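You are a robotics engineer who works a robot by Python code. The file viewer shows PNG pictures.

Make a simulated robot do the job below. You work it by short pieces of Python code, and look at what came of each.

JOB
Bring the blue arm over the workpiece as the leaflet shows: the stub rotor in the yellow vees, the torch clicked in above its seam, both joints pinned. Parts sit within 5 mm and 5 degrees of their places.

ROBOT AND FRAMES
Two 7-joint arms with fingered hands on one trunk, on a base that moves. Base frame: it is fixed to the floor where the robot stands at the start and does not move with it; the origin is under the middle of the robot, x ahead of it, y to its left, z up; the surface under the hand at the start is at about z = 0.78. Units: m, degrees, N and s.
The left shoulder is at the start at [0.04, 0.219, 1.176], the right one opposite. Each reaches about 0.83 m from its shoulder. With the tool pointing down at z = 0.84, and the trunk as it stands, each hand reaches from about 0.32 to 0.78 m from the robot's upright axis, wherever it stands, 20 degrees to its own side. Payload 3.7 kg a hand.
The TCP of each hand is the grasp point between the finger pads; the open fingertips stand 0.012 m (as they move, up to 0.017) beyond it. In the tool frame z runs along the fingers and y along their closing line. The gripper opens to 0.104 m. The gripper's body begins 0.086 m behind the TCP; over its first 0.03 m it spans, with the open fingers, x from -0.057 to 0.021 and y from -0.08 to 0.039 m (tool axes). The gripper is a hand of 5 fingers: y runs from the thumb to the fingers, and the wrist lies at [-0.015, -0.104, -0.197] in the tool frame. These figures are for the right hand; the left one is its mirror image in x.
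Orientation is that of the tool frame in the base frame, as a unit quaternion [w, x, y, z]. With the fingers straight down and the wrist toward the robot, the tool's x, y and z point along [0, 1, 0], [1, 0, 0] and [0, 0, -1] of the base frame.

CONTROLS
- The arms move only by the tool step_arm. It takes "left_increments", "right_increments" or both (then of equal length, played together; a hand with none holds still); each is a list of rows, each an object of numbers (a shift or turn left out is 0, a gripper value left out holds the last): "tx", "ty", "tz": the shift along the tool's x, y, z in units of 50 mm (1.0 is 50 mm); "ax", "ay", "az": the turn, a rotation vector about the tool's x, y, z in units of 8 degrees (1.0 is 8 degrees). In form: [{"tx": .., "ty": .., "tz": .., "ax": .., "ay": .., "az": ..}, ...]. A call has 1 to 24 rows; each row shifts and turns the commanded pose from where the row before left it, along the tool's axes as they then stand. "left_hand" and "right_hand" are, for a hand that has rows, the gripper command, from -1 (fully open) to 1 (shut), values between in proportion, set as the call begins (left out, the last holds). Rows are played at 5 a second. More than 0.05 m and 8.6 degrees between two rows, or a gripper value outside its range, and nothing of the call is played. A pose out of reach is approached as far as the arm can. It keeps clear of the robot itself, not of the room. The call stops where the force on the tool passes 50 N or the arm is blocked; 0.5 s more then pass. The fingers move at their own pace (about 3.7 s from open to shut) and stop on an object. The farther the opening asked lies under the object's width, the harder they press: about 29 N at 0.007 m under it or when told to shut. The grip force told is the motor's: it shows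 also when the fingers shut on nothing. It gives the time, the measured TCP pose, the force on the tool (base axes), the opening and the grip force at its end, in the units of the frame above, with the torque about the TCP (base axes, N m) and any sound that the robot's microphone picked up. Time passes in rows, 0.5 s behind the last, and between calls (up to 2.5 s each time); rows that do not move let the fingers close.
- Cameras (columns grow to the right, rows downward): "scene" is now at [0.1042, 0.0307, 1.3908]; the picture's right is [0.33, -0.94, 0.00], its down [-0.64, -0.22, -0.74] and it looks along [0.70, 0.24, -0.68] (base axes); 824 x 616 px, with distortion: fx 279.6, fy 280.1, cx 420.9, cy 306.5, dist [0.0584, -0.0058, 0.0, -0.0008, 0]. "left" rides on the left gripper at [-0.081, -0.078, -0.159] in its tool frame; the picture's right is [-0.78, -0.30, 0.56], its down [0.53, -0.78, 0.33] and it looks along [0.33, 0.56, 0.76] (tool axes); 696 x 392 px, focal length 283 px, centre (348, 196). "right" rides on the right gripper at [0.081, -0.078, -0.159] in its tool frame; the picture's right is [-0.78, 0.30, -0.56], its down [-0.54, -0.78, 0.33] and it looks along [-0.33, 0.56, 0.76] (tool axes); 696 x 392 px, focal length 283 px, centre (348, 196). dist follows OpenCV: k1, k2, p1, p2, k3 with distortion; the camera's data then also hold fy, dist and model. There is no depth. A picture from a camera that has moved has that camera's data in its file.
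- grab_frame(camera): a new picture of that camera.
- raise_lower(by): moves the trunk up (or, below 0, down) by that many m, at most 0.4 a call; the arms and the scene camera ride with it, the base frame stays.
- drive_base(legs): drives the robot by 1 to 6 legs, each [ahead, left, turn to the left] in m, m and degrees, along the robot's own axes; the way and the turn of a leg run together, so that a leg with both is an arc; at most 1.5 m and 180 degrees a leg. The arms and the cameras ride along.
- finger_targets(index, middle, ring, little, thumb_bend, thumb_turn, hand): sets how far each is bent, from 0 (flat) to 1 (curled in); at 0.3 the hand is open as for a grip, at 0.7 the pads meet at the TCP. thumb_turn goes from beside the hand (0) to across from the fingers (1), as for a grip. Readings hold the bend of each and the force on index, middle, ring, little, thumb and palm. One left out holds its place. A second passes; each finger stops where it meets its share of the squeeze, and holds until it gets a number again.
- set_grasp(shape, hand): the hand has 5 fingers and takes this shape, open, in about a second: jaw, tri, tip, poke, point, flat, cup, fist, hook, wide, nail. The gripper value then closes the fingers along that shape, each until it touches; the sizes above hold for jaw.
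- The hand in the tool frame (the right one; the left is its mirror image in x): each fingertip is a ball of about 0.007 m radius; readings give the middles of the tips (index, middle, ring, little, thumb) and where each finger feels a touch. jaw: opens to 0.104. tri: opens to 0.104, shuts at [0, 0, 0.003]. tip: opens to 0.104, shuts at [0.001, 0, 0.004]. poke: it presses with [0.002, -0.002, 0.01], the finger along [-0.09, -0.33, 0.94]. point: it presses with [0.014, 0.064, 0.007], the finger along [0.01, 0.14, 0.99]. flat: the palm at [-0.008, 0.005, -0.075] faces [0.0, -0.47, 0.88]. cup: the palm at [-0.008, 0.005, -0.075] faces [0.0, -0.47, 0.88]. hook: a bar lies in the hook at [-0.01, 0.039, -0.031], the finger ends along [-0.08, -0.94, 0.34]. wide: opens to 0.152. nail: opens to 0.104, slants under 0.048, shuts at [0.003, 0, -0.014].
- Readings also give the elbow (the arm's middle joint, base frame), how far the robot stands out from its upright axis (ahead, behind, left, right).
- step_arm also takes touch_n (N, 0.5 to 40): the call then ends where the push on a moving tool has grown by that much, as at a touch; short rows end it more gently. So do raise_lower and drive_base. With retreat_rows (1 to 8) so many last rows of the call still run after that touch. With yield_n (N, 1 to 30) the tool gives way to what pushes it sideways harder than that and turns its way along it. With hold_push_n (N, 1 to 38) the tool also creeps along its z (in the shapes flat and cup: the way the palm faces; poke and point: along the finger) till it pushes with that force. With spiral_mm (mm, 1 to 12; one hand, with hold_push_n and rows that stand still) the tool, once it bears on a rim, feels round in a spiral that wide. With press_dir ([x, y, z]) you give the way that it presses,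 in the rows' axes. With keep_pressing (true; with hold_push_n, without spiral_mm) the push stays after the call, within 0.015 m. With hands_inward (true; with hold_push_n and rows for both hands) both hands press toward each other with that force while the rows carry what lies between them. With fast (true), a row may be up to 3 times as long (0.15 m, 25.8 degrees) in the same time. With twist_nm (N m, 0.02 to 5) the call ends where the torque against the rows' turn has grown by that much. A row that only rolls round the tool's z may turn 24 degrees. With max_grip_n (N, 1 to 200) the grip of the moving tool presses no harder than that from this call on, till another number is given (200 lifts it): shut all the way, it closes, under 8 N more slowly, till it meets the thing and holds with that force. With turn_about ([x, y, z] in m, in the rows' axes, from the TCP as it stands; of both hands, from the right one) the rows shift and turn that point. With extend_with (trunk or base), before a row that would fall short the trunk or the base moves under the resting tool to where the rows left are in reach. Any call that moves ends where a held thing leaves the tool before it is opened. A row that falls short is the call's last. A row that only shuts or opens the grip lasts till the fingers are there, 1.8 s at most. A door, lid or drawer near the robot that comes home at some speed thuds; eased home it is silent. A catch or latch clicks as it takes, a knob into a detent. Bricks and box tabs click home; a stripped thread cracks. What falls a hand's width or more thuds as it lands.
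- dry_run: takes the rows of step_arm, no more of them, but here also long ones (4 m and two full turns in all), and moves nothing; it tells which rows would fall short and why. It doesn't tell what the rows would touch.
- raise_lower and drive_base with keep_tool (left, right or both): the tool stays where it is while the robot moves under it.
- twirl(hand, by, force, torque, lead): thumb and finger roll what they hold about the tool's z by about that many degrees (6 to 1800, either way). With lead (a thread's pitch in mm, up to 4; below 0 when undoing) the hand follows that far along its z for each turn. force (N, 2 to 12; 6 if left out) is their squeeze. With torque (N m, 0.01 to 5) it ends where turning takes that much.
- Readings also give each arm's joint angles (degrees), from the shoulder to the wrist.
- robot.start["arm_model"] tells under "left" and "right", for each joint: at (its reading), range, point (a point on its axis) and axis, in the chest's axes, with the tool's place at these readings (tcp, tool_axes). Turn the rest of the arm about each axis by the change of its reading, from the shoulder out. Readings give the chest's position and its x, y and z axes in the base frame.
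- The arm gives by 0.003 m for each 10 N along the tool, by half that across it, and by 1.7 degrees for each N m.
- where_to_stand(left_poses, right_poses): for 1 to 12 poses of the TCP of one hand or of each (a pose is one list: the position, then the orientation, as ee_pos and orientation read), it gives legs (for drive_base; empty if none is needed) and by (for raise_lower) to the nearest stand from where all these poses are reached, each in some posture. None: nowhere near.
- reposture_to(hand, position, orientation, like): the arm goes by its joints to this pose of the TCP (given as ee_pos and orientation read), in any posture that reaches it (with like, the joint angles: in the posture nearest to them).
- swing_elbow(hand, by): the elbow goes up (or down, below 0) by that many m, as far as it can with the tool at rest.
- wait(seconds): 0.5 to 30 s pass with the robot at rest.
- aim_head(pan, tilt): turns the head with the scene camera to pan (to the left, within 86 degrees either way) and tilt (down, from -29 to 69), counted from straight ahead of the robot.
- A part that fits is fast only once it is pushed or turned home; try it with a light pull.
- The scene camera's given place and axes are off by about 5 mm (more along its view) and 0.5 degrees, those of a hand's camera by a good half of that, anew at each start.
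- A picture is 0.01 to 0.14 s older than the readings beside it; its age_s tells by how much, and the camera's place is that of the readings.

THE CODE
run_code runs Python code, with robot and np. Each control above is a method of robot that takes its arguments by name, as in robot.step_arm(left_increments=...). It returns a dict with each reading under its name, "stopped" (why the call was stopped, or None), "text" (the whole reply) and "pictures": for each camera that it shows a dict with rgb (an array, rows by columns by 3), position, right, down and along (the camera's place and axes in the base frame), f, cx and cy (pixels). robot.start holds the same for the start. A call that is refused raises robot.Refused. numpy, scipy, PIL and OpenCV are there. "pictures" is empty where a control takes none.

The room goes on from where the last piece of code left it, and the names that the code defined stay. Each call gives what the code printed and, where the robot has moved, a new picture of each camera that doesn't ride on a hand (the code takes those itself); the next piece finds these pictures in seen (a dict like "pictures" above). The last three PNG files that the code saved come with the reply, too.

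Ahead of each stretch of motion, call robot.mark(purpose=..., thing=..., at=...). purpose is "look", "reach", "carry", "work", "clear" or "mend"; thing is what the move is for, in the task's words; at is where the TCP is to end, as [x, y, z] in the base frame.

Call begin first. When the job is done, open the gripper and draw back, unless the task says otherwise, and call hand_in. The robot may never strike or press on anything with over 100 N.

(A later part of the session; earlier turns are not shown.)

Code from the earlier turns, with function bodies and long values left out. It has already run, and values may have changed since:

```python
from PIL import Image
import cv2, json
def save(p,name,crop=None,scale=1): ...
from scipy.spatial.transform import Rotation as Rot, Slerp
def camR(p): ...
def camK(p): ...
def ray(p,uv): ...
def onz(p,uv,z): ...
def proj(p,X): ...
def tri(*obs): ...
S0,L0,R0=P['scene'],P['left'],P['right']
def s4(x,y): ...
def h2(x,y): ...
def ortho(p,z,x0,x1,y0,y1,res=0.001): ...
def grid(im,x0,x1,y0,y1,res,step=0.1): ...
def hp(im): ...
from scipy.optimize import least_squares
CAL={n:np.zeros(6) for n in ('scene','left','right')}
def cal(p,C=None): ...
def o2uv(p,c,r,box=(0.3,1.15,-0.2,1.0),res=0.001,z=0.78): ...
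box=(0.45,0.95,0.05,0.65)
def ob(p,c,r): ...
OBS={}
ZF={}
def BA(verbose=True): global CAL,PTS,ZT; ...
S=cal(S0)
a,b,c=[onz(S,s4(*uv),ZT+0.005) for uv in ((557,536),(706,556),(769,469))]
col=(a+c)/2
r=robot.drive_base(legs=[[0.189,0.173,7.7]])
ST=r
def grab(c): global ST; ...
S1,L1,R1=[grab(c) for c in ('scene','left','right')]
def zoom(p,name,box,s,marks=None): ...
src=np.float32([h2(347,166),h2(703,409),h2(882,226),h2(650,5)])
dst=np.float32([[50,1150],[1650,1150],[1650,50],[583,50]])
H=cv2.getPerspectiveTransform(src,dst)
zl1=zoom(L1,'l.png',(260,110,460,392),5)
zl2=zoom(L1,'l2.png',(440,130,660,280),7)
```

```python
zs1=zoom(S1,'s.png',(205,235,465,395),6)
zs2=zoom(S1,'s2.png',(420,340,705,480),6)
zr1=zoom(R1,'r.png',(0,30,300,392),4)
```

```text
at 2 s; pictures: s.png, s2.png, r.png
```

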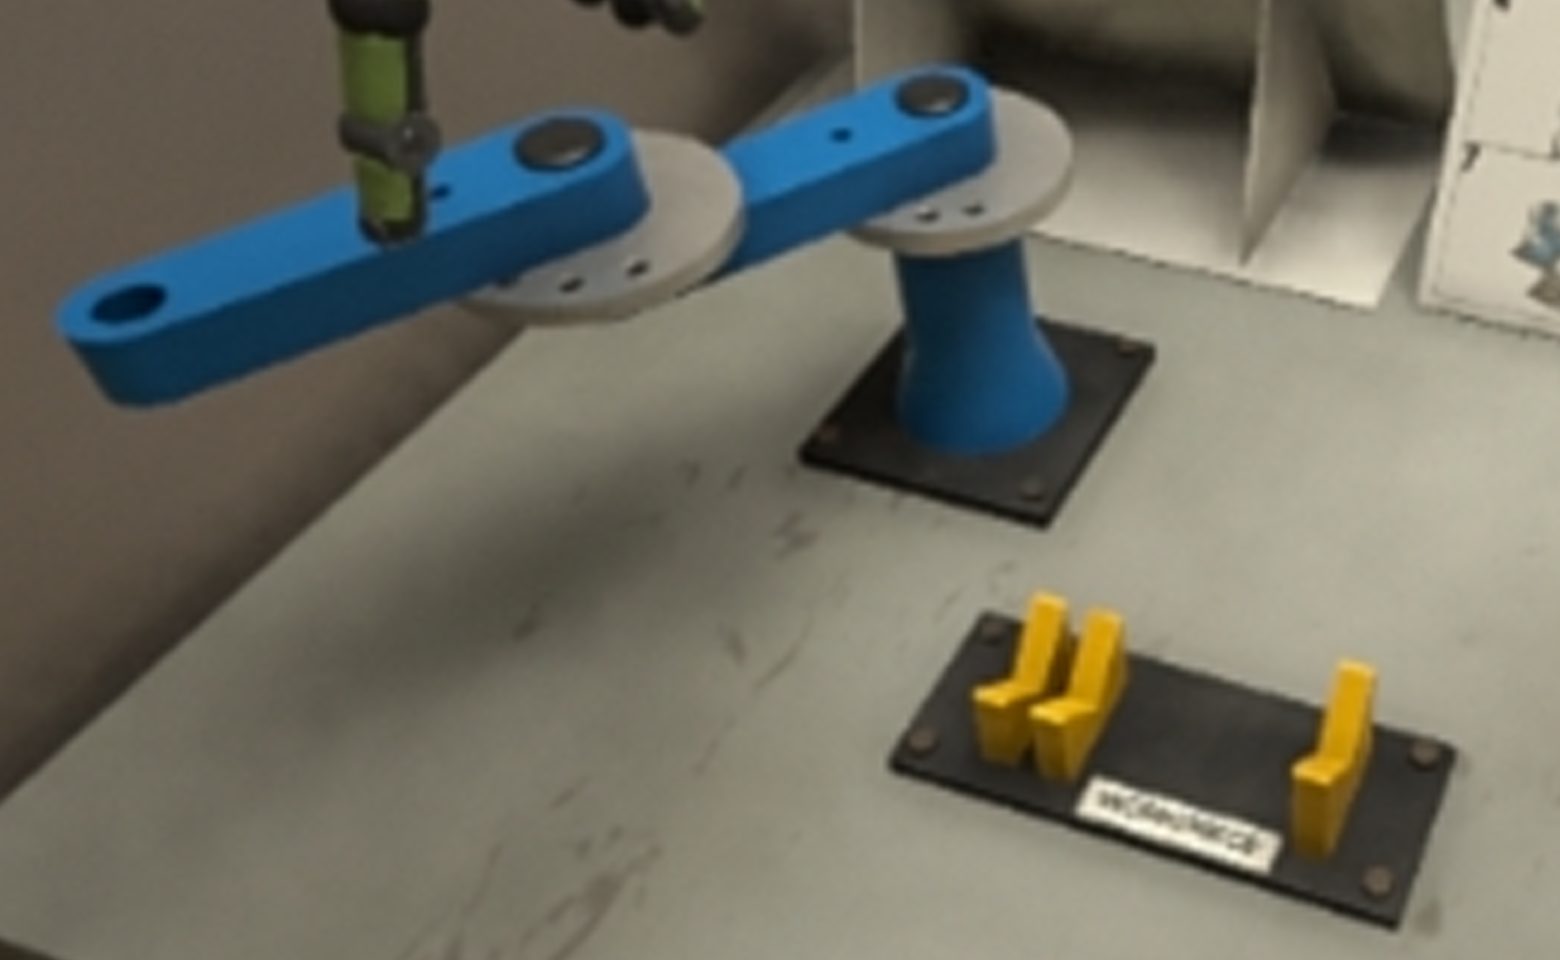

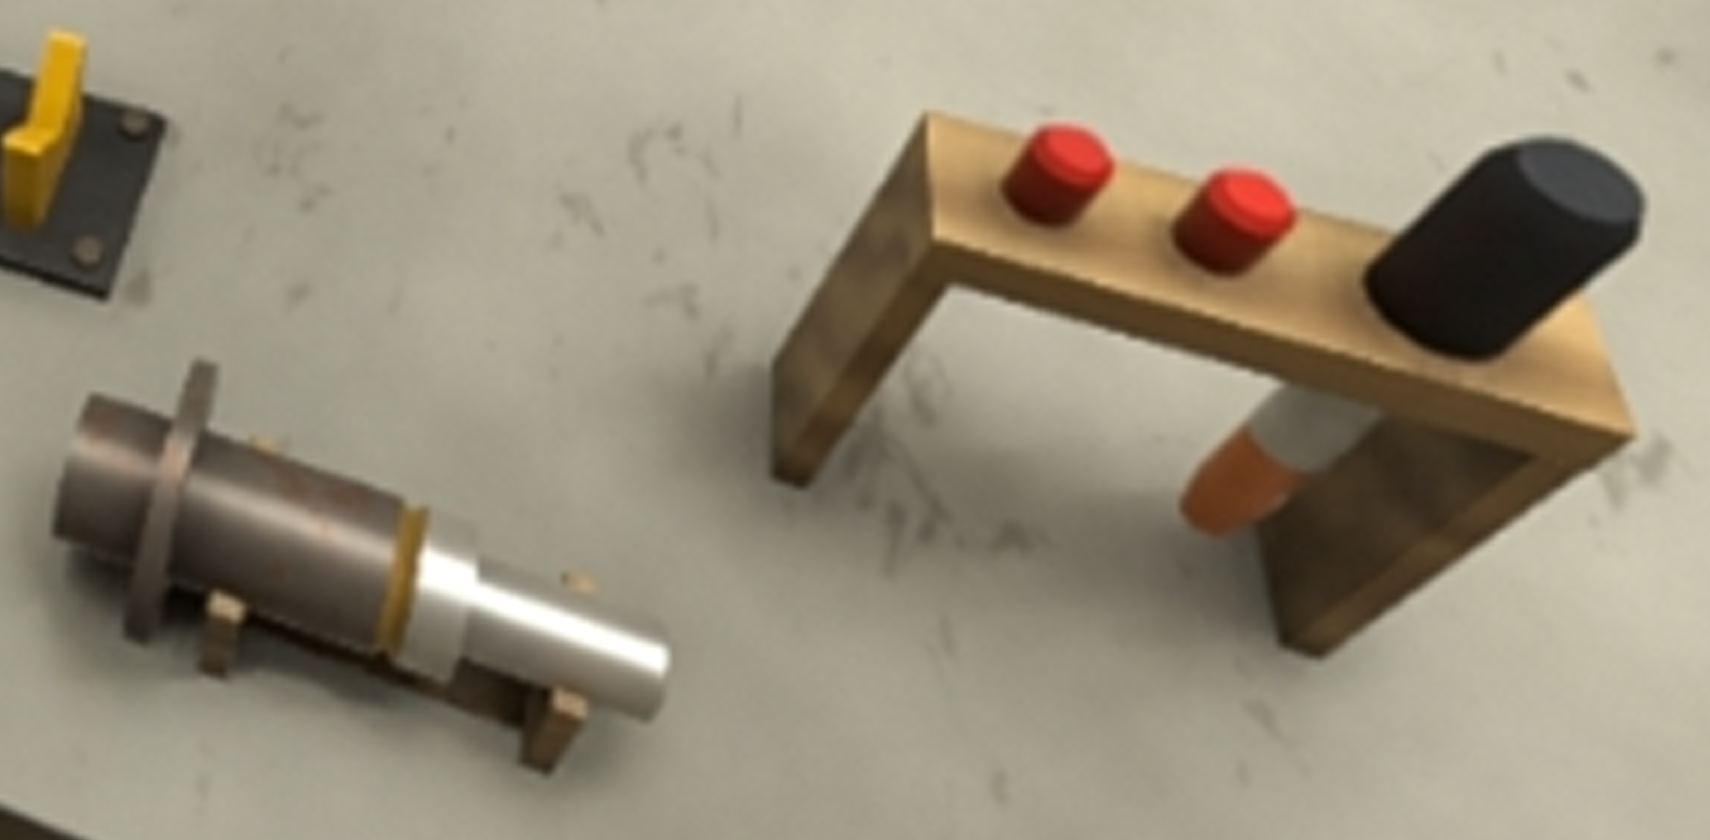

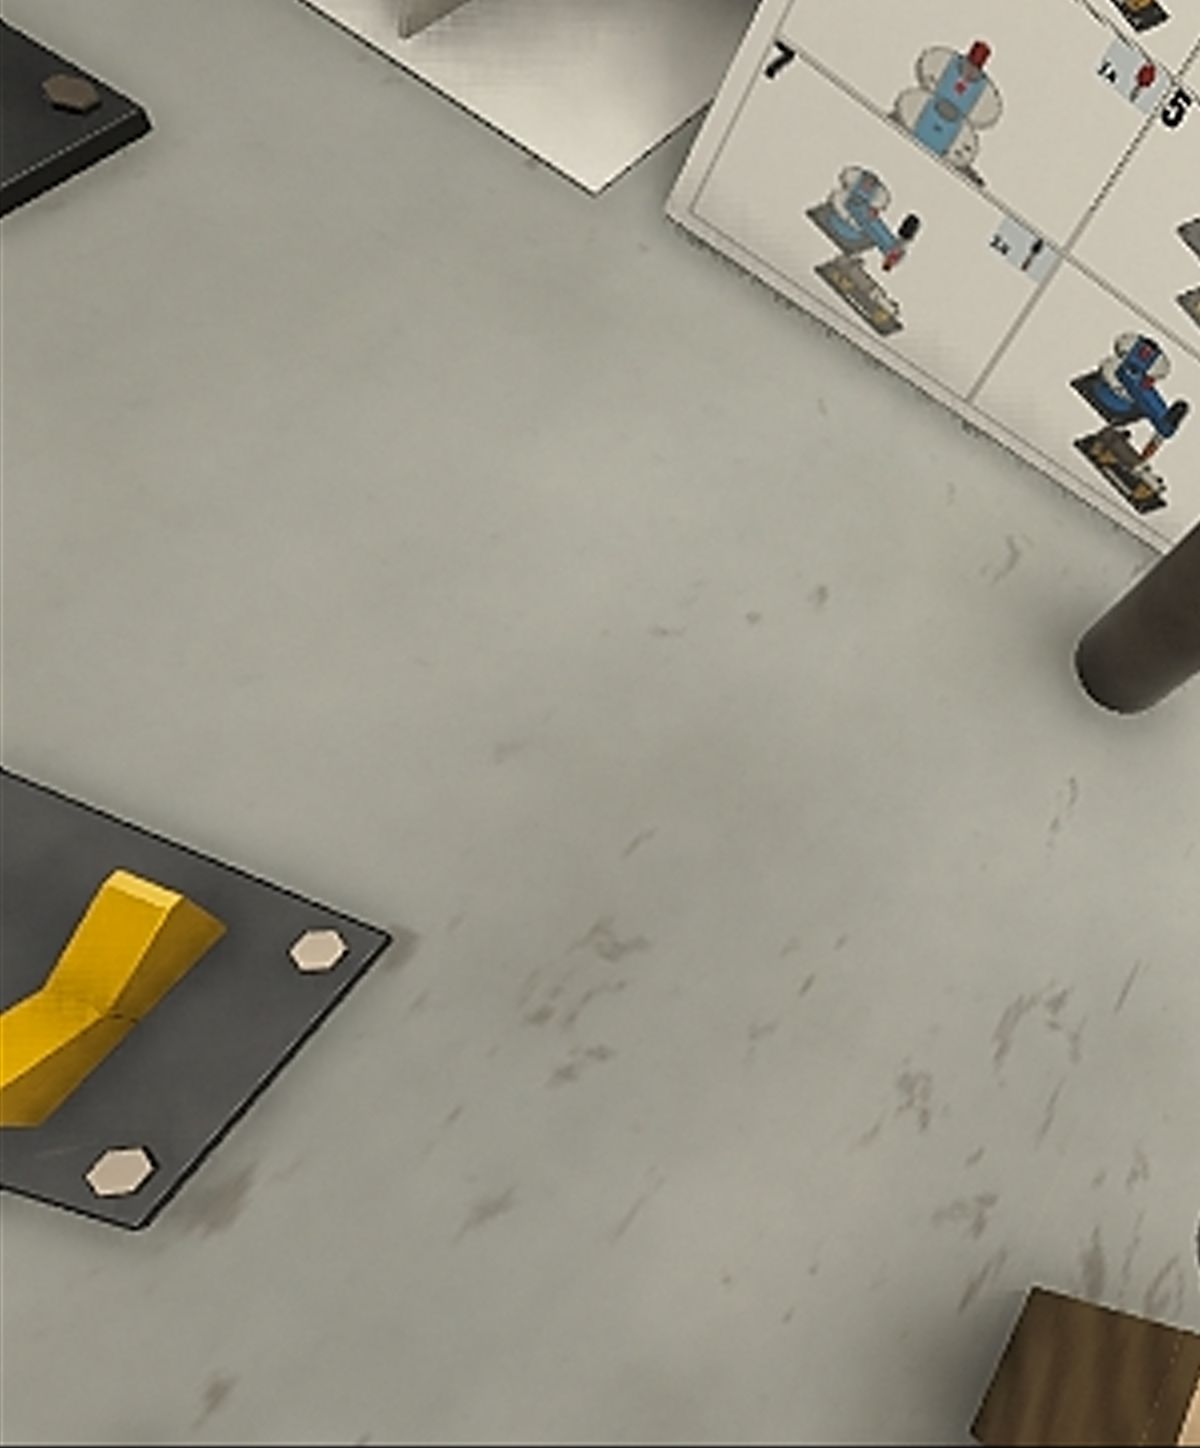

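```python
for p in (S0,L0,R0): p['st0']=True
CAL['st0']=np.zeros(3)
def cal(p,C=None):
    C=C or CAL;c=C[p['cam']];R=camR(p);q=dict(p)
    R2=R@Rot.from_rotvec(c[:3]).as_matrix();pos=np.array(p['position'])+R@c[3:]
    if p.get('st0'):
        Z=Rot.from_rotvec([0,0,C['st0'][2]]).as_matrix();R2=Z@R2;pos=Z@pos+[C['st0'][0],C['st0'][1],0]
    q['position']=pos;q['right'],q['down'],q['along']=R2.T
    return q
def fproj(p,X):
    Xc=(np.atleast_2d(X)-p['position'])@camR(p);x=Xc[:,0]/Xc[:,2];y=Xc[:,1]/Xc[:,2]
    if 'dist' in p:
        d=p['dist'];r2=x*x+y*y;k=1+d[0]*r2+d[1]*r2*r2
        x,y=x*k+2*d[2]*x*y+d[3]*(r2+2*x*x),y*k+d[2]*(r2+2*y*y)+2*d[3]*x*y
    return np.stack([p['f']*x+p['cx']+PP[0],p.get('fy',p['f'])*y+p['cy']+PP[1]],1)
PP=[0,0]
def BA(verbose=True,only=None):
    global CAL,PTS,ZT
    names=[n for n in OBS if len(OBS[n])>1];cams=['scene','left','right']
    x0=np.concatenate([np.concatenate([CAL[c] for c in cams]),[0.78],CAL['st0']]+[tri(*[(cal(p),uv) for p,uv in OBS[n]])[0] for n in names])
    G={}
    for i,n in enumerate(names):
        for p,uv in OBS[n]: G.setdefault(id(p),[p,[],[]]);G[id(p)][1].append(i);G[id(p)][2].append(uv)
    zi=[i for i,n in enumerate(names) if ZF.get(n)]
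    def getC(x):
        C={c:x[6*i:6*i+6] for i,c in enumerate(cams)};C['st0']=x[19:22];return C
    def res(x):
        C=getC(x);r=[];X=x[22:].reshape(-1,3)
        for c in cams:
            s=1 if c=='scene' else 0.6
            r+=[C[c][:3]/(np.radians(0.5)*s),C[c][3:]/(np.array([.004,.004,.007])*s)]
        r+=[[(x[18]-0.78)/0.005],x[19:22]/[.003,.003,.003],(X[zi,2]-x[18])/0.0005]
        for p,ii,uv in G.values(): r.append(((fproj(cal(p,C),X[ii])-np.array(uv))/0.5).ravel())
        return np.concatenate(r)
    s=least_squares(res,x0,loss='soft_l1',f_scale=2,x_scale=0.01)
    CAL=getC(s.x);ZT=s.x[18];PTS=dict(zip(names,s.x[22:].reshape(-1,3)))
    if verbose:
        for n in names:
            if only is None or any(n.startswith(o) for o in only): print(n,PTS[n],[round(float(np.linalg.norm(fproj(cal(p),PTS[n])[0]-uv)),1) for p,uv in OBS[n]])
    for c in cams: print(c,np.degrees(CAL[c][:3]),CAL[c][3:])
    print('table',ZT,'st0',CAL['st0'],'cost',s.cost)
def add(n,*o): OBS.setdefault(n,[]).extend(o)
l05=lambda x,y:(L0,(310+x/5-.4,110+y/5-.4))
add('bolt_BR',zs1(1424,751),zl2(1054,129),zr1(317,950));add('bolt_FR',zs1(1377,879),zl2(1321,366),zr1(119,1171))
add('bolt_FL',zs1(922,739),zl2(306,868));add('bolt_BL',zs1(992,628),zl2(154,627),l05(104,603))
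add('m1',zr1(821,595));add('m3',zr1(489,1209),zs2(297,293))
add('colFR',zs1(1046,526),zl1(891,409),zr1(152,127));add('cbFR',zs1(1033,488),zl1(839,389),zr1(72,92))
add('cbFL',zs1(828,432),zl1(590,543));add('cbBR',zs1(1128,346),zl1(716,181))
add('leafBL',zs1(1420,303),zr1(665,213),(L1,h2(878,161)));add('foot',zs1(1378,308),zr1(596,194),(L1,h2(864,182)),(L0,h2(637,265)))
add('leafBR',(R1,h2(705,419)))
add('pin1',zs2(1072,150));add('pin2',zs2(1254,194));add('torch',zs2(1580,180))
add('rackFL',zs2(934,237),(R0,h2(328,290)));add('rackBL',zs2(927,112),(R0,h2(374,227)),(R1,h2(606,729)));add('rackFR',zs2(1635,434),(R0,h2(600,415)))
add('v1BL',zl2(233,531),zs1(1034,593),l05(100,545));add('v1FR',zl2(463,728),zs1(1006,706),l05(183,640));add('v1FL',zl2(392,764),zs1(974,698),l05(153,661))
add('v1BR',zl2(298,497),zs1(1065,598),l05(126,527))
add('v2BL',zl2(344,469),zs1(1092,610),l05(145,510));add('v2BR',zl2(411,434),zs1(1122,616),l05(171,490))
add('v2FL',zl2(510,701),zs1(1031,716),l05(203,619));add('v2FR',zl2(584,662),zs1(1066,723),l05(229,597))
add('v3BL',zl2(886,133),zs1(1340,660),zr1(119,869),l05(335,317));add('v3BR',zl2(966,91),zs1(1375,666),zr1(184,896),l05(362,296))
add('v3FL',zl2(1127,367),zs1(1293,775),l05(412,424));add('v3FR',zl2(1217,320),zs1(1333,784),l05(441,401))
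add('v3ML',zl2(992,299),zr1(43,990));add('v3MR',zl2(1070,259),zr1(104,1015))
add('capS',zs1(932,93),zl1(411,148));add('capE',zs1(559,140),(S0,s4(378,323)))
add('tiphole',zs1(129,303),zl1(127,1255),(S0,s4(125,408)));add('hole1',zs1(841,134),zl1(393,285))
add('dS1',zs1(974,209),zl1(582,208));add('dS2',zs1(927,216),zl1(549,264))
add('dE1',zs1(637,269),zl1(454,640));add('dE2',zs1(570,286),zl1(422,730))
add('crad1',zs2(227,604),l05(961,486));add('crad2',zs2(568,701),l05(1256,232),(R0,h2(62,494)))
BA()
```

```text
bolt_BR [0.6882 0.3776 0.7929] [0.8, 0.3, 0.3, 0.2, 0.1]
bolt_FR [0.6228 0.3687 0.7941] [0.2, 0.3, 0.4, 0.0, 0.2]
bolt_FL [0.5956 0.5728 0.7918] [0.9, 0.5, 0.4, 0.3]
rackleg [0.6635 0.1052 0.7784] [0.1, 0.5, 0.3]
m1 [0.8822 0.3519 0.7782] [0.1, 2.4, 0.4, 1.1]
m2 [0.7326 0.3107 0.7786] [0.6, 1.1, 0.7]
m3 [0.6525 0.289  0.7785] [0.7, 0.8, 0.7, 0.3, 0.5]
colFR [0.7456 0.6027 0.7772] [2.6, 3.8, 3.0, 5.5, 111.4]
leafBR [1.0343 0.0951 0.7792] [0.4, 0.6, 0.5, 0.9]
leafBL [0.9773 0.5099 0.7817] [0.4, 0.2, 0.2, 0.5, 0.4]
pin1 [0.6918 0.086  0.9632] [0.4, 0.1, 0.2]
pin2 [0.6973 0.0414 0.9647] [0.5, 0.2, 0.4]
torch [ 0.7073 -0.0141  1.0013] [0.5, 0.9, 0.7]
bolt_BL [0.6596 0.5816 0.7944] [0.2, 0.0, 0.2]
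cbFR [0.9183 0.7651 0.5707] [0.9, 40.3, 14.1]
cbFL [0.7252 0.7284 0.7974] [0.2, 0.1]
cbBR [0.857  0.6309 0.7937] [0.1, 0.1]
foot [0.9649 0.5317 0.7789] [0.3, 0.8, 0.5, 0.9]
rackFL [0.663  0.1119 0.9381] [0.1, 0.1]
rackBL [0.7133 0.1178 0.9368] [0.4, 0.7, 0.4]
rackFR [ 0.6894 -0.0582  0.9335] [0.3, 0.3]
v1BL [0.6605 0.5537 0.8321] [0.2, 0.4, 0.7]
v1FR [0.6028 0.5304 0.8315] [0.0, 0.3, 0.3]
v1FL [0.6008 0.5454 0.832 ] [0.1, 0.5, 0.3]
v1BR [0.6614 0.5387 0.8335] [0.1, 0.4, 0.4]
v2BL [0.6645 0.5279 0.8305] [0.1, 0.2, 0.2]
v2BR [0.6653 0.513  0.832 ] [0.0, 0.2, 0.1]
v2FL [0.6057 0.5202 0.8292] [0.3, 0.2, 0.4]
v2FR [0.6076 0.505  0.8309] [0.2, 0.4, 0.2]
v3BL [0.6807 0.4144 0.8434] [0.0, 0.6, 0.0, 0.4]
v3BR [0.6826 0.3999 0.843 ] [0.3, 0.5, 0.3, 0.5]
v3FL [0.6214 0.4063 0.8421] [0.1, 0.2, 0.3]
v3FR [0.6234 0.3918 0.8426] [0.0, 0.5, 0.3]
v3ML [0.6505 0.4102 0.8174] [0.2, 0.2]
v3MR [0.652  0.3961 0.8175] [0.3, 0.3]
capS [0.79   0.6784 0.9753] [0.1, 0.1]
capE [0.6432 0.7376 1.0179] [0.2, 0.2]
tiphole [0.5047 0.794  1.0148] [0.3, 0.4, 0.4]
hole1 [0.7474 0.6966 0.9726] [0.2, 0.1]
dS1 [0.7623 0.6418 0.9412] [0.2, 0.1]
dS2 [0.7495 0.6578 0.9406] [0.0, 0.0]
dE1 [0.6261 0.6961 0.9819] [0.0, 0.0]
dE2 [0.6066 0.7109 0.9818] [0.1, 0.1]
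crad1 [0.5068 0.2674 0.8313] [0.2, 0.2]
crad2 [0.5314 0.1643 0.8262] [0.5, 0.3, 0.7]
scene [-0.6901 -0.138  -0.0171] [0.002  0.0007 0.0039]
left [ 0.0279 -0.1294  0.0755] [ 0.0004 -0.0005 -0.0044]
right [-0.624  -0.0134 -0.1783] [-0.001  -0.0008 -0.0016]
table 0.7782425793138295 st0 [-0.0011 -0.0003 -0.0017] cost 921.3656457978939
at 2 s; pictures: none, as the robot has not moved
```

```python
OBS['colFR'].pop();OBS['cbBR'].append(OBS['cbFR'].pop());del OBS['m2'];OBS['m1'].pop(1)
BA(only=['c','v','tip','hole','d','pin','torch','rack','bolt'])
def proj(p,X): return fproj(p,np.array(X,float))
# rotor fit: flange centre F, yaw; silhouettes
def axd(p,uv,F,a):
    o,v=ray(cal(p),uv);n=np.cross(v,a);n/=np.linalg.norm(n);return abs((o-F)@n)
def circd(p,uv,C,a,r):
    e1=np.cross(a,[0,0,1.]);e1/=np.linalg.norm(e1);e2=np.cross(a,e1);t=np.linspace(0,2*np.pi,1500)[:,None]
    U=proj(cal(p),C+r*(np.cos(t)*e1+np.sin(t)*e2));d=np.linalg.norm(U-uv,axis=1);i=d.argmin()
    T=U[(i+1)%1499]-U[i-1];T/=np.linalg.norm(T);w=np.array(uv)-U[i];return T[0]*w[1]-T[1]*w[0]
body=[l05(692,482),l05(791,598),l05(975,265),l05(1085,383),l05(860,355),zs2(95,395),zs2(400,498),zs2(58,538),zs2(370,652),(S0,s4(960,748)),(S0,s4(1020,758)),(S0,s4(1005,828))]
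shaft=[l05(1235,103),l05(1312,182),zs2(655,617),zs2(640,720),(R0,h2(140,449)),(R0,h2(115,501)),(R0,h2(45,418)),(R0,h2(20,473))]
flL=[l05(724,376),l05(800,456),l05(870,535),l05(918,588),zs2(195,362),zs2(160,470),zs2(125,632)]
flR=[l05(744,358),l05(820,430),l05(892,508),l05(940,570),zs2(218,368),zs2(186,472),zs2(150,640)]
seam=[l05(998,260),l05(1050,310),l05(1100,362),zs2(416,510),zs2(403,580),zs2(388,652)]
lend=[l05(692,484),l05(740,548),l05(790,597),zs2(90,400),zs2(66,460),zs2(55,530)]
def rres(x):
    F=x[:3];a=np.array([np.sin(x[3]),-np.cos(x[3]),0]);rb,rs,rf,t,s,le=x[4:]
    r=[(axd(p,uv,F,a)-rb)*600 for p,uv in body]+[(axd(p,uv,F,a)-rs)*600 for p,uv in shaft]
    r+=[circd(p,uv,F-a*t/2,a,rf) for p,uv in flL]+[circd(p,uv,F+a*t/2,a,rf) for p,uv in flR]
    r+=[circd(p,uv,F+a*s,a,rb) for p,uv in seam]+[circd(p,uv,F-a*le,a,rb) for p,uv in lend]
    r+=[(axd(p,uv,F,a)-rf)*600 for p,uv in (l05(733,365),l05(931,583),zs2(206,362),zs2(138,640))]
    return r
s=least_squares(rres,[0.533,0.295,0.83,0.13,.024,.016,.045,.008,.08,.035],x_scale=0.01)
print(s.x,np.degrees(s.x[3]),np.round(s.fun,1));RF=s.x
Q=PTS
slot=(Q['v1FR']+Q['v1BR']+Q['v2FL']+Q['v2BL'])/4;v3=(Q['v3FR']+Q['v3BR']+Q['v3FL']+Q['v3BL'])/4
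d=v3-slot;vyaw=np.arctan2(d[0],-d[1]);print('slot',slot,'v3',v3,np.degrees(vyaw))
ang=lambda a,b:(round(np.degrees(np.arctan2(*(Q[b]-Q[a])[1::-1]))%360,1),round(np.linalg.norm((Q[b]-Q[a])[:2]),4))
for a,b in [('capS','capE'),('capS','hole1'),('capS','dS1'),('capS','dS2'),('capE','tiphole'),('capE','dE1'),('capE','dE2')]: print(a,b,ang(a,b))
print('seam',slot+RF[8]*np.array([np.sin(vyaw),-np.cos(vyaw),0]))
```

```text
bolt_BR [0.6912 0.3774 0.7928] [0.9, 0.2, 0.2, 0.3, 0.1]
bolt_FR [0.6259 0.3684 0.7936] [0.3, 0.2, 0.3, 0.2, 0.1]
bolt_FL [0.5986 0.5725 0.7896] [0.8, 0.4, 0.4, 0.3]
rackleg [0.6668 0.1053 0.7802] [0.3, 0.3, 0.3]
colFR [0.735  0.6022 0.7802] [0.1, 0.2, 0.4, 0.2]
pin1 [0.695  0.0861 0.9636] [0.2, 0.2, 0.2]
pin2 [0.7002 0.0415 0.9655] [0.2, 0.3, 0.4]
torch [ 0.7098 -0.0137  1.0026] [0.2, 0.6, 0.6]
bolt_BL [0.6627 0.5814 0.7925] [0.2, 0.0, 0.1]
cbFR [0.7446 0.6147 0.794 ] [0.0, 0.0]
cbFL [0.7278 0.7281 0.796 ] [0.1, 0.1]
cbBR [0.8614 0.6315 0.7918] [0.1, 0.4, 0.2]
rackFL [0.6662 0.1119 0.9384] [0.1, 0.1]
rackBL [0.7161 0.1181 0.9374] [0.3, 1.0, 0.7]
rackFR [ 0.6919 -0.0576  0.9356] [0.3, 0.3]
v1BL [0.6635 0.5537 0.8303] [0.1, 0.4, 0.6]
v1FR [0.6057 0.5303 0.8297] [0.1, 0.3, 0.3]
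v1FL [0.6037 0.5453 0.8301] [0.1, 0.5, 0.3]
v1BR [0.6644 0.5386 0.8319] [0.1, 0.5, 0.4]
v2BL [0.6674 0.5278 0.829 ] [0.0, 0.2, 0.2]
v2BR [0.6683 0.5129 0.8306] [0.0, 0.2, 0.2]
v2FL [0.6087 0.52   0.8275] [0.2, 0.2, 0.4]
v2FR [0.6105 0.5049 0.8293] [0.2, 0.4, 0.2]
v3BL [0.6836 0.4144 0.8429] [0.1, 0.6, 0.1, 0.3]
v3BR [0.6855 0.3999 0.8425] [0.3, 0.4, 0.2, 0.5]
v3FL [0.6242 0.4061 0.8413] [0.1, 0.2, 0.3]
v3FR [0.6262 0.3916 0.842 ] [0.0, 0.5, 0.4]
v3ML [0.6535 0.41   0.817 ] [0.1, 0.1]
v3MR [0.655  0.3959 0.8172] [0.2, 0.2]
capS [0.792  0.6791 0.9742] [0.1, 0.0]
capE [0.6462 0.7406 1.0143] [0.1, 0.1]
tiphole [0.5067 0.796  1.0108] [0.3, 0.4, 0.5]
hole1 [0.7495 0.6972 0.9712] [0.1, 0.1]
dS1 [0.7646 0.6424 0.94  ] [0.2, 0.1]
dS2 [0.7519 0.6584 0.9393] [0.0, 0.0]
dE1 [0.6284 0.6971 0.9794] [0.1, 0.0]
dE2 [0.609  0.7119 0.9791] [0.2, 0.1]
crad1 [0.5112 0.2671 0.8272] [0.2, 0.2]
crad2 [0.5349 0.1641 0.826 ] [0.3, 0.3, 0.5]
scene [-0.5595 -0.0169 -0.3087] [0.0015 0.0012 0.0057]
left [ 0.247   0.0218 -0.1813] [-0.0007  0.0001 -0.0019]
right [-0.2584  0.0188 -0.0244] [-0.0001  0.0002 -0.0002]
table 0.7801150937286208 st0 [-0.0002 -0.0005 -0.0006] cost 30.726937916015334
[0.5345 0.2951 0.8282 0.1407 0.0231 0.0149 0.0442 0.0067 0.0794 0.0352] 8.061252728739285 [ 0.1  0.2  0.1 -0.  -0.1 -0.3 -0.2  0.3  0.3  0.  -0.3  0.2  0.   0.2
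 -0.3  0.   0.1 -0.   0.5 -0.5 -0.8  1.   0.7 -0.1  0.2  0.4  0.3 -0.
  0.3 -0.   0.   0.1 -0.2  0.1  0.2  2.4  0.1 -1.4 -0.7 -1.4  0.3  0.6
  0.4 -0.4  0.1 -0.3  0.2 -0.3  0.  -0.2]
slot [0.6365 0.5292 0.8295] v3 [0.6549 0.403  0.8422] 8.274562529454824
capS capE (np.float64(157.1), np.float64(0.1582))
capS hole1 (np.float64(156.9), np.float64(0.0462))
capS dS1 (np.float64(233.3), np.float64(0.0458))
capS dS2 (np.float64(207.3), np.float64(0.0451))
capE tiphole (np.float64(158.4), np.float64(0.1501))
capE dE1 (np.float64(247.8), np.float64(0.047))
capE dE2 (np.float64(217.7), np.float64(0.047))
seam [0.648  0.4506 0.8295]
at 2 s; pictures: none, as the robot has not moved
```

```python
from scipy.interpolate import PchipInterpolator, CubicSpline
def q2R(q): return Rot.from_quat([q[1],q[2],q[3],q[0]])
def R2q(R): q=R.as_quat(); return [q[3],q[0],q[1],q[2]]
RD=Rot.from_matrix(np.array([[0,1,0],[1,0,0],[0,0,-1.]]).T)
def down(phi): return Rot.from_euler('z',phi,degrees=True)*RD
def pose(h): return np.array(ST[h+'_ee_pos'],float),q2R(ST[h+'_orientation'])
def rows_of(start,poses):
    p,R=start;out=[]
    for p2,R2 in poses:
        t=R.inv().apply(np.array(p2)-p)/0.05;a=np.degrees((R.inv()*R2).as_rotvec())/8
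        out.append(dict(zip(('tx','ty','tz','ax','ay','az'),map(float,[*t,*a]))));p,R=np.array(p2),R2
    return out
def path(start,wps,step=0.04,astep=7,n=None,blend=0.03,ease=True):
    W=[start]+[(np.array(p,float),R) for p,R in wps]
    L=[max(np.linalg.norm(b[0]-a[0])/step,np.degrees((a[1].inv()*b[1]).magnitude())/astep,1e-4) for a,b in zip(W,W[1:])]
    s=np.r_[0,np.cumsum(L)];Pp=np.array([w[0] for w in W]);sl=Slerp(s,Rot.concatenate([w[1] for w in W]))
    lin=lambda t:np.array([np.interp(t,s,Pp[:,k]) for k in range(3)])
    def pos(t):
        for i in range(1,len(W)-1):
            b=min(blend/step,L[i-1]/2,L[i]/2)
            if abs(t-s[i])<b:
                u=(t-s[i]+b)/(2*b);return (1-u)**2*lin(s[i]-b)+2*u*(1-u)*Pp[i]+u*u*lin(s[i]+b)
        return lin(t)
    if n is None: n=int(np.ceil(s[-1]+(1.3 if ease else 0)))
    w=np.ones(n)
    if ease and n>=3: w[0]=.5;w[-1]=.4
    if ease and n>=5: w[-2]=.8
    T=np.minimum(np.cumsum(w)/w.sum()*s[-1],s[-1])
    return [(pos(t),sl(t)) for t in T]
def show(r,hs=('left','right')):
    print('stopped:',r['stopped'],'t',r.get('time_s'))
    for h in hs:
        R=q2R(r[h+'_orientation']).as_matrix()
        print(h,r[h+'_ee_pos'],'yaw %.1f'%np.degrees(np.arctan2(R[1,1],R[0,1])),'z',R[:,2].round(3),'F',r[h+'_wrist_force'],'T',r[h+'_wrist_torque'],'gap',r[h+'_finger_gap'],'grip',r[h+'_grasp_force'],r[h+'_finger forces'],'\n  J',r[h+'_joint angles'],'elbow',r[h+'_elbow'],'\n  tips',r[h+'_fingertips'])
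    known=set(robot.start)
    print({k:v for k,v in r.items() if k not in known},'chest',r['chest position'])
def play(left=None,right=None,dry=False,quiet=False,**kw):
    global ST
    a={}
    if left is not None:a['left_increments']=rows_of(pose('left'),left)
    if right is not None:a['right_increments']=rows_of(pose('right'),right)
    if dry: print(robot.dry_run(**a)['text']);return
    ST=robot.step_arm(**a,**kw)
    if not quiet: show(ST,[h for h,v in(('left',left),('right',right)) if v is not None])
    return ST
def pol(c,r,a,z): return np.array([c[0]+r*np.cos(np.radians(a)),c[1]+r*np.sin(np.radians(a)),z])
ax=np.array([np.sin(np.radians(8.15)),-np.cos(np.radians(8.15)),0])
G=RF[:3]+ax*0.05+[0,0,-0.008];PL=np.array([slot[0],slot[1],0.838])+ax*0.05+[0,0,-0.008]
up=lambda z:np.array([0,0,z])
print(G,PL)
play(right=[(G+up(.1),down(8.1)),(G,down(8.1)),(G+up(.08),down(8.1)),(PL+up(.07),down(8.2)),(PL,down(8.2))],dry=True)
SH=PTS['capS']
for rr in (0.17,0.22,0.27):
    print(rr)
    play(left=[(pol(SH,rr,157,1.08),down(67)),(pol(SH,rr,157,.997),down(67))]+[(pol(SH,rr,a,.997),down(a-90)) for a in np.linspace(157,209,9)[1:]],dry=True)
```

```text
[0.5415 0.2456 0.8202] [0.6436 0.4797 0.83  ]
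right hand would fall short: row 5 (row 5: joint 2 at its end (1 is at the shoulder); short by 0.058 m and 0.0 degrees; the last pose is in reach with the trunk moved by -0.15 m; with extend_with the robot looks for a place from which the rows are in reach)
right fingertips at the last pose, as now bent (base frame): [[0.699, 0.491, 0.828], [0.702, 0.474, 0.827], [0.705, 0.457, 0.831], [0.705, 0.442, 0.85], [0.584, 0.468, 0.829]]
0.17
every row is in reach
left fingertips at the last pose, as now bent (base frame): [[0.62, 0.649, 0.997], [0.604, 0.641, 0.996], [0.589, 0.634, 0.999], [0.577, 0.624, 1.018], [0.671, 0.544, 0.997]]
0.22
every row is in reach
left fingertips at the last pose, as now bent (base frame): [[0.576, 0.624, 0.996], [0.56, 0.617, 0.995], [0.545, 0.609, 0.999], [0.533, 0.599, 1.018], [0.627, 0.519, 0.997]]
0.27
every row is in reach
left fingertips at the last pose, as now bent (base frame): [[0.532, 0.599, 0.996], [0.517, 0.592, 0.995], [0.501, 0.585, 0.999], [0.49, 0.575, 1.018], [0.584, 0.494, 0.997]]
at 2 s; pictures: scene
```

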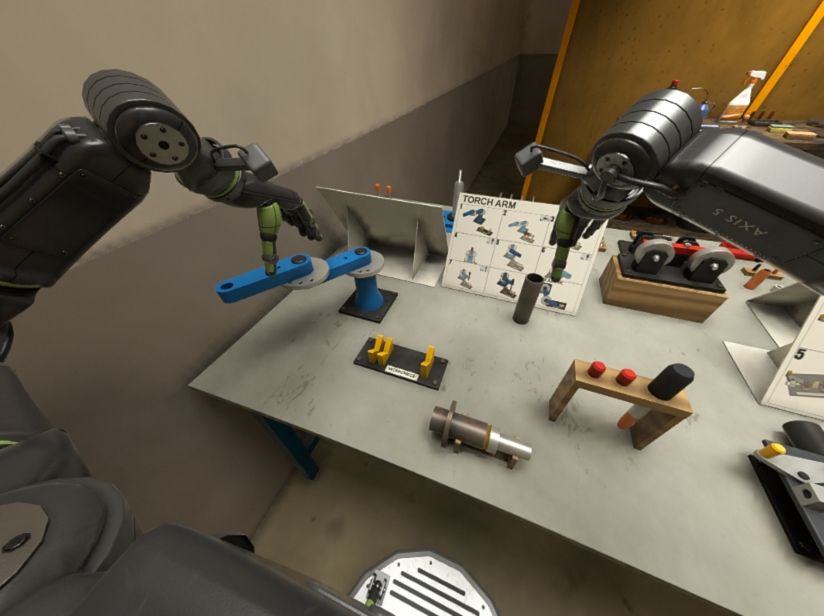

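```python
AM=robot.start['arm_model']
def rodr(a,t):
    K=np.array([[0,-a[2],a[1]],[a[2],0,-a[0]],[-a[1],a[0],0]]);return np.eye(3)+np.sin(t)*K+(1-np.cos(t))*K@K
def fk(h,q):
    m=AM[h];R=np.eye(3);t=np.zeros(3);pts=[]
    for i in range(7):
        p=np.array(m['point'][i]);a=np.array(m['axis'][i]);a=a/np.linalg.norm(a);pts.append(R@p+t)
        Ri=rodr(a,np.radians(q[i]-m['at'][i]));t=t+R@(p-Ri@p);R=R@Ri
    return R@np.array(m['tcp'])+t,R@np.array(m['tool_axes']).T,pts
def chest(x,y,hd,z=1.176): return np.array([x+.003,y+.005,z]),rodr([0,0,1],np.radians(hd))
def ik(h,p,R,ch,q0):
    c,Rc=ch;pl=Rc.T@(p-c);Rl=Rc.T@R.as_matrix();lo,hi=np.array(AM[h]['range']).T;q0=np.clip(q0,lo+4.1,hi-4.1)
    def f(q):
        a,B,_=fk(h,q);return np.r_[(a-pl)*1000,Rot.from_matrix(B@Rl.T).as_rotvec()*300,(q-q0)*0.02]
    s=least_squares(f,q0,bounds=(lo+4,hi-4));return s.x,np.linalg.norm(s.fun[:6]),Rc@fk(h,s.x)[2][3]+c
def sim(h,wps,ch,q=None):
    q=np.array(ST[h+'_joint angles'],float) if q is None else q
    a,B,_=fk(h,q);cur=(ch[1]@a+ch[0],Rot.from_matrix(ch[1]@B))
    for nm,p,R in wps:
        for pp,RR in path(cur,[(p,R)],step=.06,astep=15,ease=False): q,e,el=ik(h,pp,RR,ch,q)
        cur=(p,R);print('  ',h,nm,'err %.1f'%e,q.round(0),'elbow',el.round(2),'v %.2f'%(-.139*el[0]+.99*el[1]))
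H1=pol(SH,.046,209,.971);EL=pol(SH,.16,209,1.011);H2=pol(EL,.046,269,1.011);TH=pol(EL,.15,269,1.011)
for st in [(0.176,0.18,8),(0.21,0.2,18),(0.21,0.19,23)]:
    ch=chest(*st);print(st)
    sim('right',[('G',G,down(8)),('PLup',PL+up(.06),down(8)),('PL',PL,down(8)),('torch',PTS['torch']-up(.03),down(10)),('torchup',PTS['torch']+up(.19),down(10)),('THup',TH+up(.19),down(45)),('TH',TH+up(.04),down(45))],ch)
    sim('left',[('g',pol(SH,.17,157,1),down(67)),('g2',pol(SH,.17,209,1),down(119)),('pin1',PTS['pin1']-up(.012),down(-25)),('H1up',H1+up(.09),down(20)),('H1',H1+up(.015),down(20)),('f',pol(EL,.12,209,1),down(-61)),('f2',pol(EL,.12,269,1),down(-1)),('pin2',PTS['pin2']-up(.012),down(-30)),('H2',H2+up(.015),down(0))],ch)
```

```text
(0.176, 0.18, 8)
   right G err 0.0 [  69.   16. -104.  118. -153.   94.  -73.] elbow [ 0.54 -0.06  1.06] v -0.13
   right PLup err 21.6 [  76.  -19.  -90.   61. -141.   80.  -96.] elbow [0.51 0.13 1.1 ] v 0.06
   right PL err 25.8 [  67.  -19.  -90.   57. -150.   75.  -96.] elbow [0.5  0.13 1.06] v 0.06
   right torch err 0.0 [  77.   64.  -76.  115. -122.   70. -129.] elbow [ 0.44 -0.28  1.15] v -0.34
   right torchup err 0.0 [ 103.   55.  -65.  100. -102.   96. -140.] elbow [ 0.47 -0.25  1.23] v -0.31
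   right THup err 0.0 [ 109.  -15.  -70.   52. -104.   81. -149.] elbow [0.51 0.11 1.28] v 0.03
   right TH err 0.0 [  93.   -9.  -81.   69. -114.   72. -137.] elbow [0.54 0.08 1.2 ] v 0.00
   left g err 0.0 [ 66.  62. -52.  88.  41. -96.  72.] elbow [0.3  0.7  1.12] v 0.65
   left g2 err 0.0 [ 106.   37. -113.   77.   85. -111.  145.] elbow [0.42 0.62 1.24] v 0.55
   left pin1 err 0.0 [  98.   -4. -105.   79.   68.  -54.   62.] elbow [0.5  0.41 1.21] v 0.34
   left H1up err 0.0 [ 109.   51. -108.   70.   82.  -60.   35.] elbow [0.36 0.66 1.24] v 0.61
   left H1 err 0.0 [ 102.   52. -110.   72.   78.  -52.   40.] elbow [0.36 0.67 1.22] v 0.61
   left f err 0.0 [ 102.   78. -100.  106.  119.  -64.  -48.] elbow [0.23 0.72 1.19] v 0.68
   left f2 err 0.0 [ 103.   59. -103.  113.   67.  -61.   52.] elbow [0.32 0.69 1.21] v 0.64
   left pin2 err 0.0 [ 92. -10. -98.  69.  67. -56.  51.] elbow [0.5  0.37 1.19] v 0.30
   left H2 err 0.0 [104.  66. -99. 106.  76. -61.  36.] elbow [0.29 0.71 1.21] v 0.66
(0.21, 0.2, 18)
   right G err 0.0 [  66.   25. -106.  131. -156.  104.  -62.] elbow [ 0.61 -0.02  1.05] v -0.11
   right PLup err 0.0 [  76.   -8.  -91.   76. -140.   91.  -85.] elbow [0.59 0.16 1.1 ] v 0.08
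   right PL err 0.0 [  71.   -9.  -95.   71. -144.   85.  -84.] elbow [0.57 0.16 1.07] v 0.08
   right torch err 0.0 [  85.   89.  -87.  129. -121.   66. -125.] elbow [ 0.44 -0.29  1.17] v -0.34
   right torchup err 0.0 [ 110.   75.  -68.  114.  -95.  100. -137.] elbow [ 0.49 -0.25  1.22] v -0.32
   right THup err 0.0 [ 110.    4.  -75.   77. -101.   86. -132.] elbow [0.6  0.09 1.29] v 0.01
   right TH err 0.0 [  97.    8.  -85.   91. -114.   76. -121.] elbow [0.62 0.08 1.21] v -0.01
   left g err 0.0 [ 69.  50. -55.  89.  39. -99.  73.] elbow [0.31 0.71 1.11] v 0.66
   left g2 err 0.0 [ 104.   25. -111.   76.   87. -111.  146.] elbow [0.42 0.62 1.24] v 0.56
   left pin1 err 0.0 [  97.  -17. -103.   75.   69.  -55.   60.] elbow [0.5  0.41 1.21] v 0.34
   left H1up err 0.0 [ 107.   40. -105.   71.   82.  -60.   38.] elbow [0.36 0.68 1.25] v 0.62
   left H1 err 0.0 [ 101.   40. -108.   73.   77.  -53.   43.] elbow [0.36 0.68 1.22] v 0.63
   left f err 0.0 [ 97.  66. -95. 107. 118. -62. -44.] elbow [0.23 0.74 1.19] v 0.70
   left f2 err 0.0 [100.  46. -99. 113.  66. -62.  55.] elbow [0.33 0.7  1.21] v 0.65
   left pin2 err 17.5 [ 85. -19. -90.  70.  58. -61.  48.] elbow [0.5  0.4  1.15] v 0.32
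   left H2 err 0.0 [ 91.  54. -83. 107.  71. -67.  38.] elbow [0.3  0.72 1.18] v 0.67
(0.21, 0.19, 23)
   right G err 0.0 [  65.   27. -106.  132. -156.  106.  -59.] elbow [ 0.63 -0.01  1.05] v -0.10
   right PLup err 0.0 [  77.   -4.  -91.   78. -140.   92.  -83.] elbow [0.6  0.16 1.1 ] v 0.08
   right PL err 0.0 [  71.   -5.  -95.   74. -144.   87.  -81.] elbow [0.59 0.16 1.07] v 0.08
   right torch err 0.0 [  85.   96.  -87.  133. -121.   66. -123.] elbow [ 0.45 -0.29  1.18] v -0.35
   right torchup err 0.0 [ 109.   81.  -65.  117.  -95.  104. -135.] elbow [ 0.51 -0.25  1.21] v -0.32
   right THup err 0.0 [ 109.    8.  -74.   80. -103.   88. -130.] elbow [0.62 0.1  1.29] v 0.01
   right TH err 0.0 [  95.   13.  -83.   94. -116.   79. -119.] elbow [0.64 0.08 1.21] v -0.01
   left g err 0.0 [ 72.  43. -58.  82.  38. -97.  70.] elbow [0.3  0.69 1.11] v 0.64
   left g2 err 0.0 [ 102.   18. -108.   69.   84. -111.  141.] elbow [0.41 0.6  1.24] v 0.54
   left pin1 err 2.4 [ 85. -19. -90.  72.  57. -64.  50.] elbow [0.48 0.41 1.15] v 0.34
   left H1up err 0.0 [ 94.  32. -81.  63.  70. -69.  30.] elbow [0.36 0.66 1.2 ] v 0.60
   left H1 err 0.0 [ 87.  33. -83.  65.  66. -62.  33.] elbow [0.36 0.66 1.17] v 0.60
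   left f err 0.0 [ 78.  58. -71. 101. 111. -72. -43.] elbow [0.23 0.72 1.15] v 0.68
   left f2 err 0.0 [ 83.  40. -77. 107.  62. -72.  44.] elbow [0.32 0.68 1.15] v 0.63
   left pin2 err 34.2 [ 84. -19. -90.  73.  58. -59.  46.] elbow [0.48 0.41 1.15] v 0.34
   left H2 err 0.0 [ 91.  47. -83. 101.  72. -66.  34.] elbow [0.29 0.7  1.18] v 0.65
at 2 s; pictures: none, as the robot has not moved
```

```python
robot.mark(purpose="reach",thing="stub rotor",at=G.tolist())
d=Rot.from_euler('z',-11,degrees=True).apply([0.21-0.1761,0.2-0.1798,0])
ST=robot.drive_base(legs=[[float(d[0]),float(d[1]),6.0]]);show(ST);print(ST['robot x, y, heading'])
play(right=[(G+up(.1),down(8.1)),(G,down(8.1)),(G+up(.08),down(8.1)),(PL+up(.07),down(8.2)),(PL-up(.005),down(8.2))],dry=True)
S2,L2,R2=[grab(c) for c in ('scene','left','right')]
zl=zoom(L2,'l.png',(290,100,696,392),4,list(PTS.values()))
zr=zoom(R2,'r.png',(0,0,400,392),3,list(PTS.values()))
```

```text
stopped: None t 3.8
left [0.5429, 0.6772, 1.1196] yaw 13.8 z [-0.002 -0.003 -1.   ] F [-0.1, 0.7, 0.3] T [0.0, 0.01, -0.02] gap 0.1038 grip 0.1 [0.1, 0.0, 0.0, 0.0, 0.0, 0.0] 
  J [71.7, 78.5, -39.6, 114.2, 79.7, -89.9, 31.2] elbow [0.1995, 0.7438, 1.1682] 
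  tips [[-0.0056, 0.058, 0.0027], [0.0104, 0.0585, 0.0034], [0.028, 0.0598, 0.0005], [0.0426, 0.0572, -0.0194], [-0.0002, -0.0595, 0.0021]]
right [0.796, 0.2967, 1.11] yaw 14.0 z [-0.002 -0.003 -1.   ] F [-0.7, -0.7, 0.6] T [-0.01, -0.01, -0.02] gap 0.1036 grip 0.1 [0.0, 0.0, 0.1, 0.0, 0.0, 0.1] 
  J [99.7, 20.6, -79.1, 82.7, -115.3, 87.4, -119.9] elbow [0.6151, -0.0215, 1.2335] 
  tips [[0.0057, 0.0579, 0.0037], [-0.0111, 0.0589, 0.0041], [-0.0283, 0.0588, 0.0002], [-0.0437, 0.0568, -0.019], [0.0001, -0.0591, 0.0012]]
{} chest [0.2153, 0.2081, 1.1753]
[0.2107, 0.2028, 13.9]
every row is in reach
right fingertips at the last pose, as now bent (base frame): [[0.699, 0.491, 0.824], [0.702, 0.475, 0.823], [0.704, 0.458, 0.827], [0.704, 0.443, 0.846], [0.584, 0.469, 0.825]]
at 4 s; pictures: scene, l.png, r.png
```

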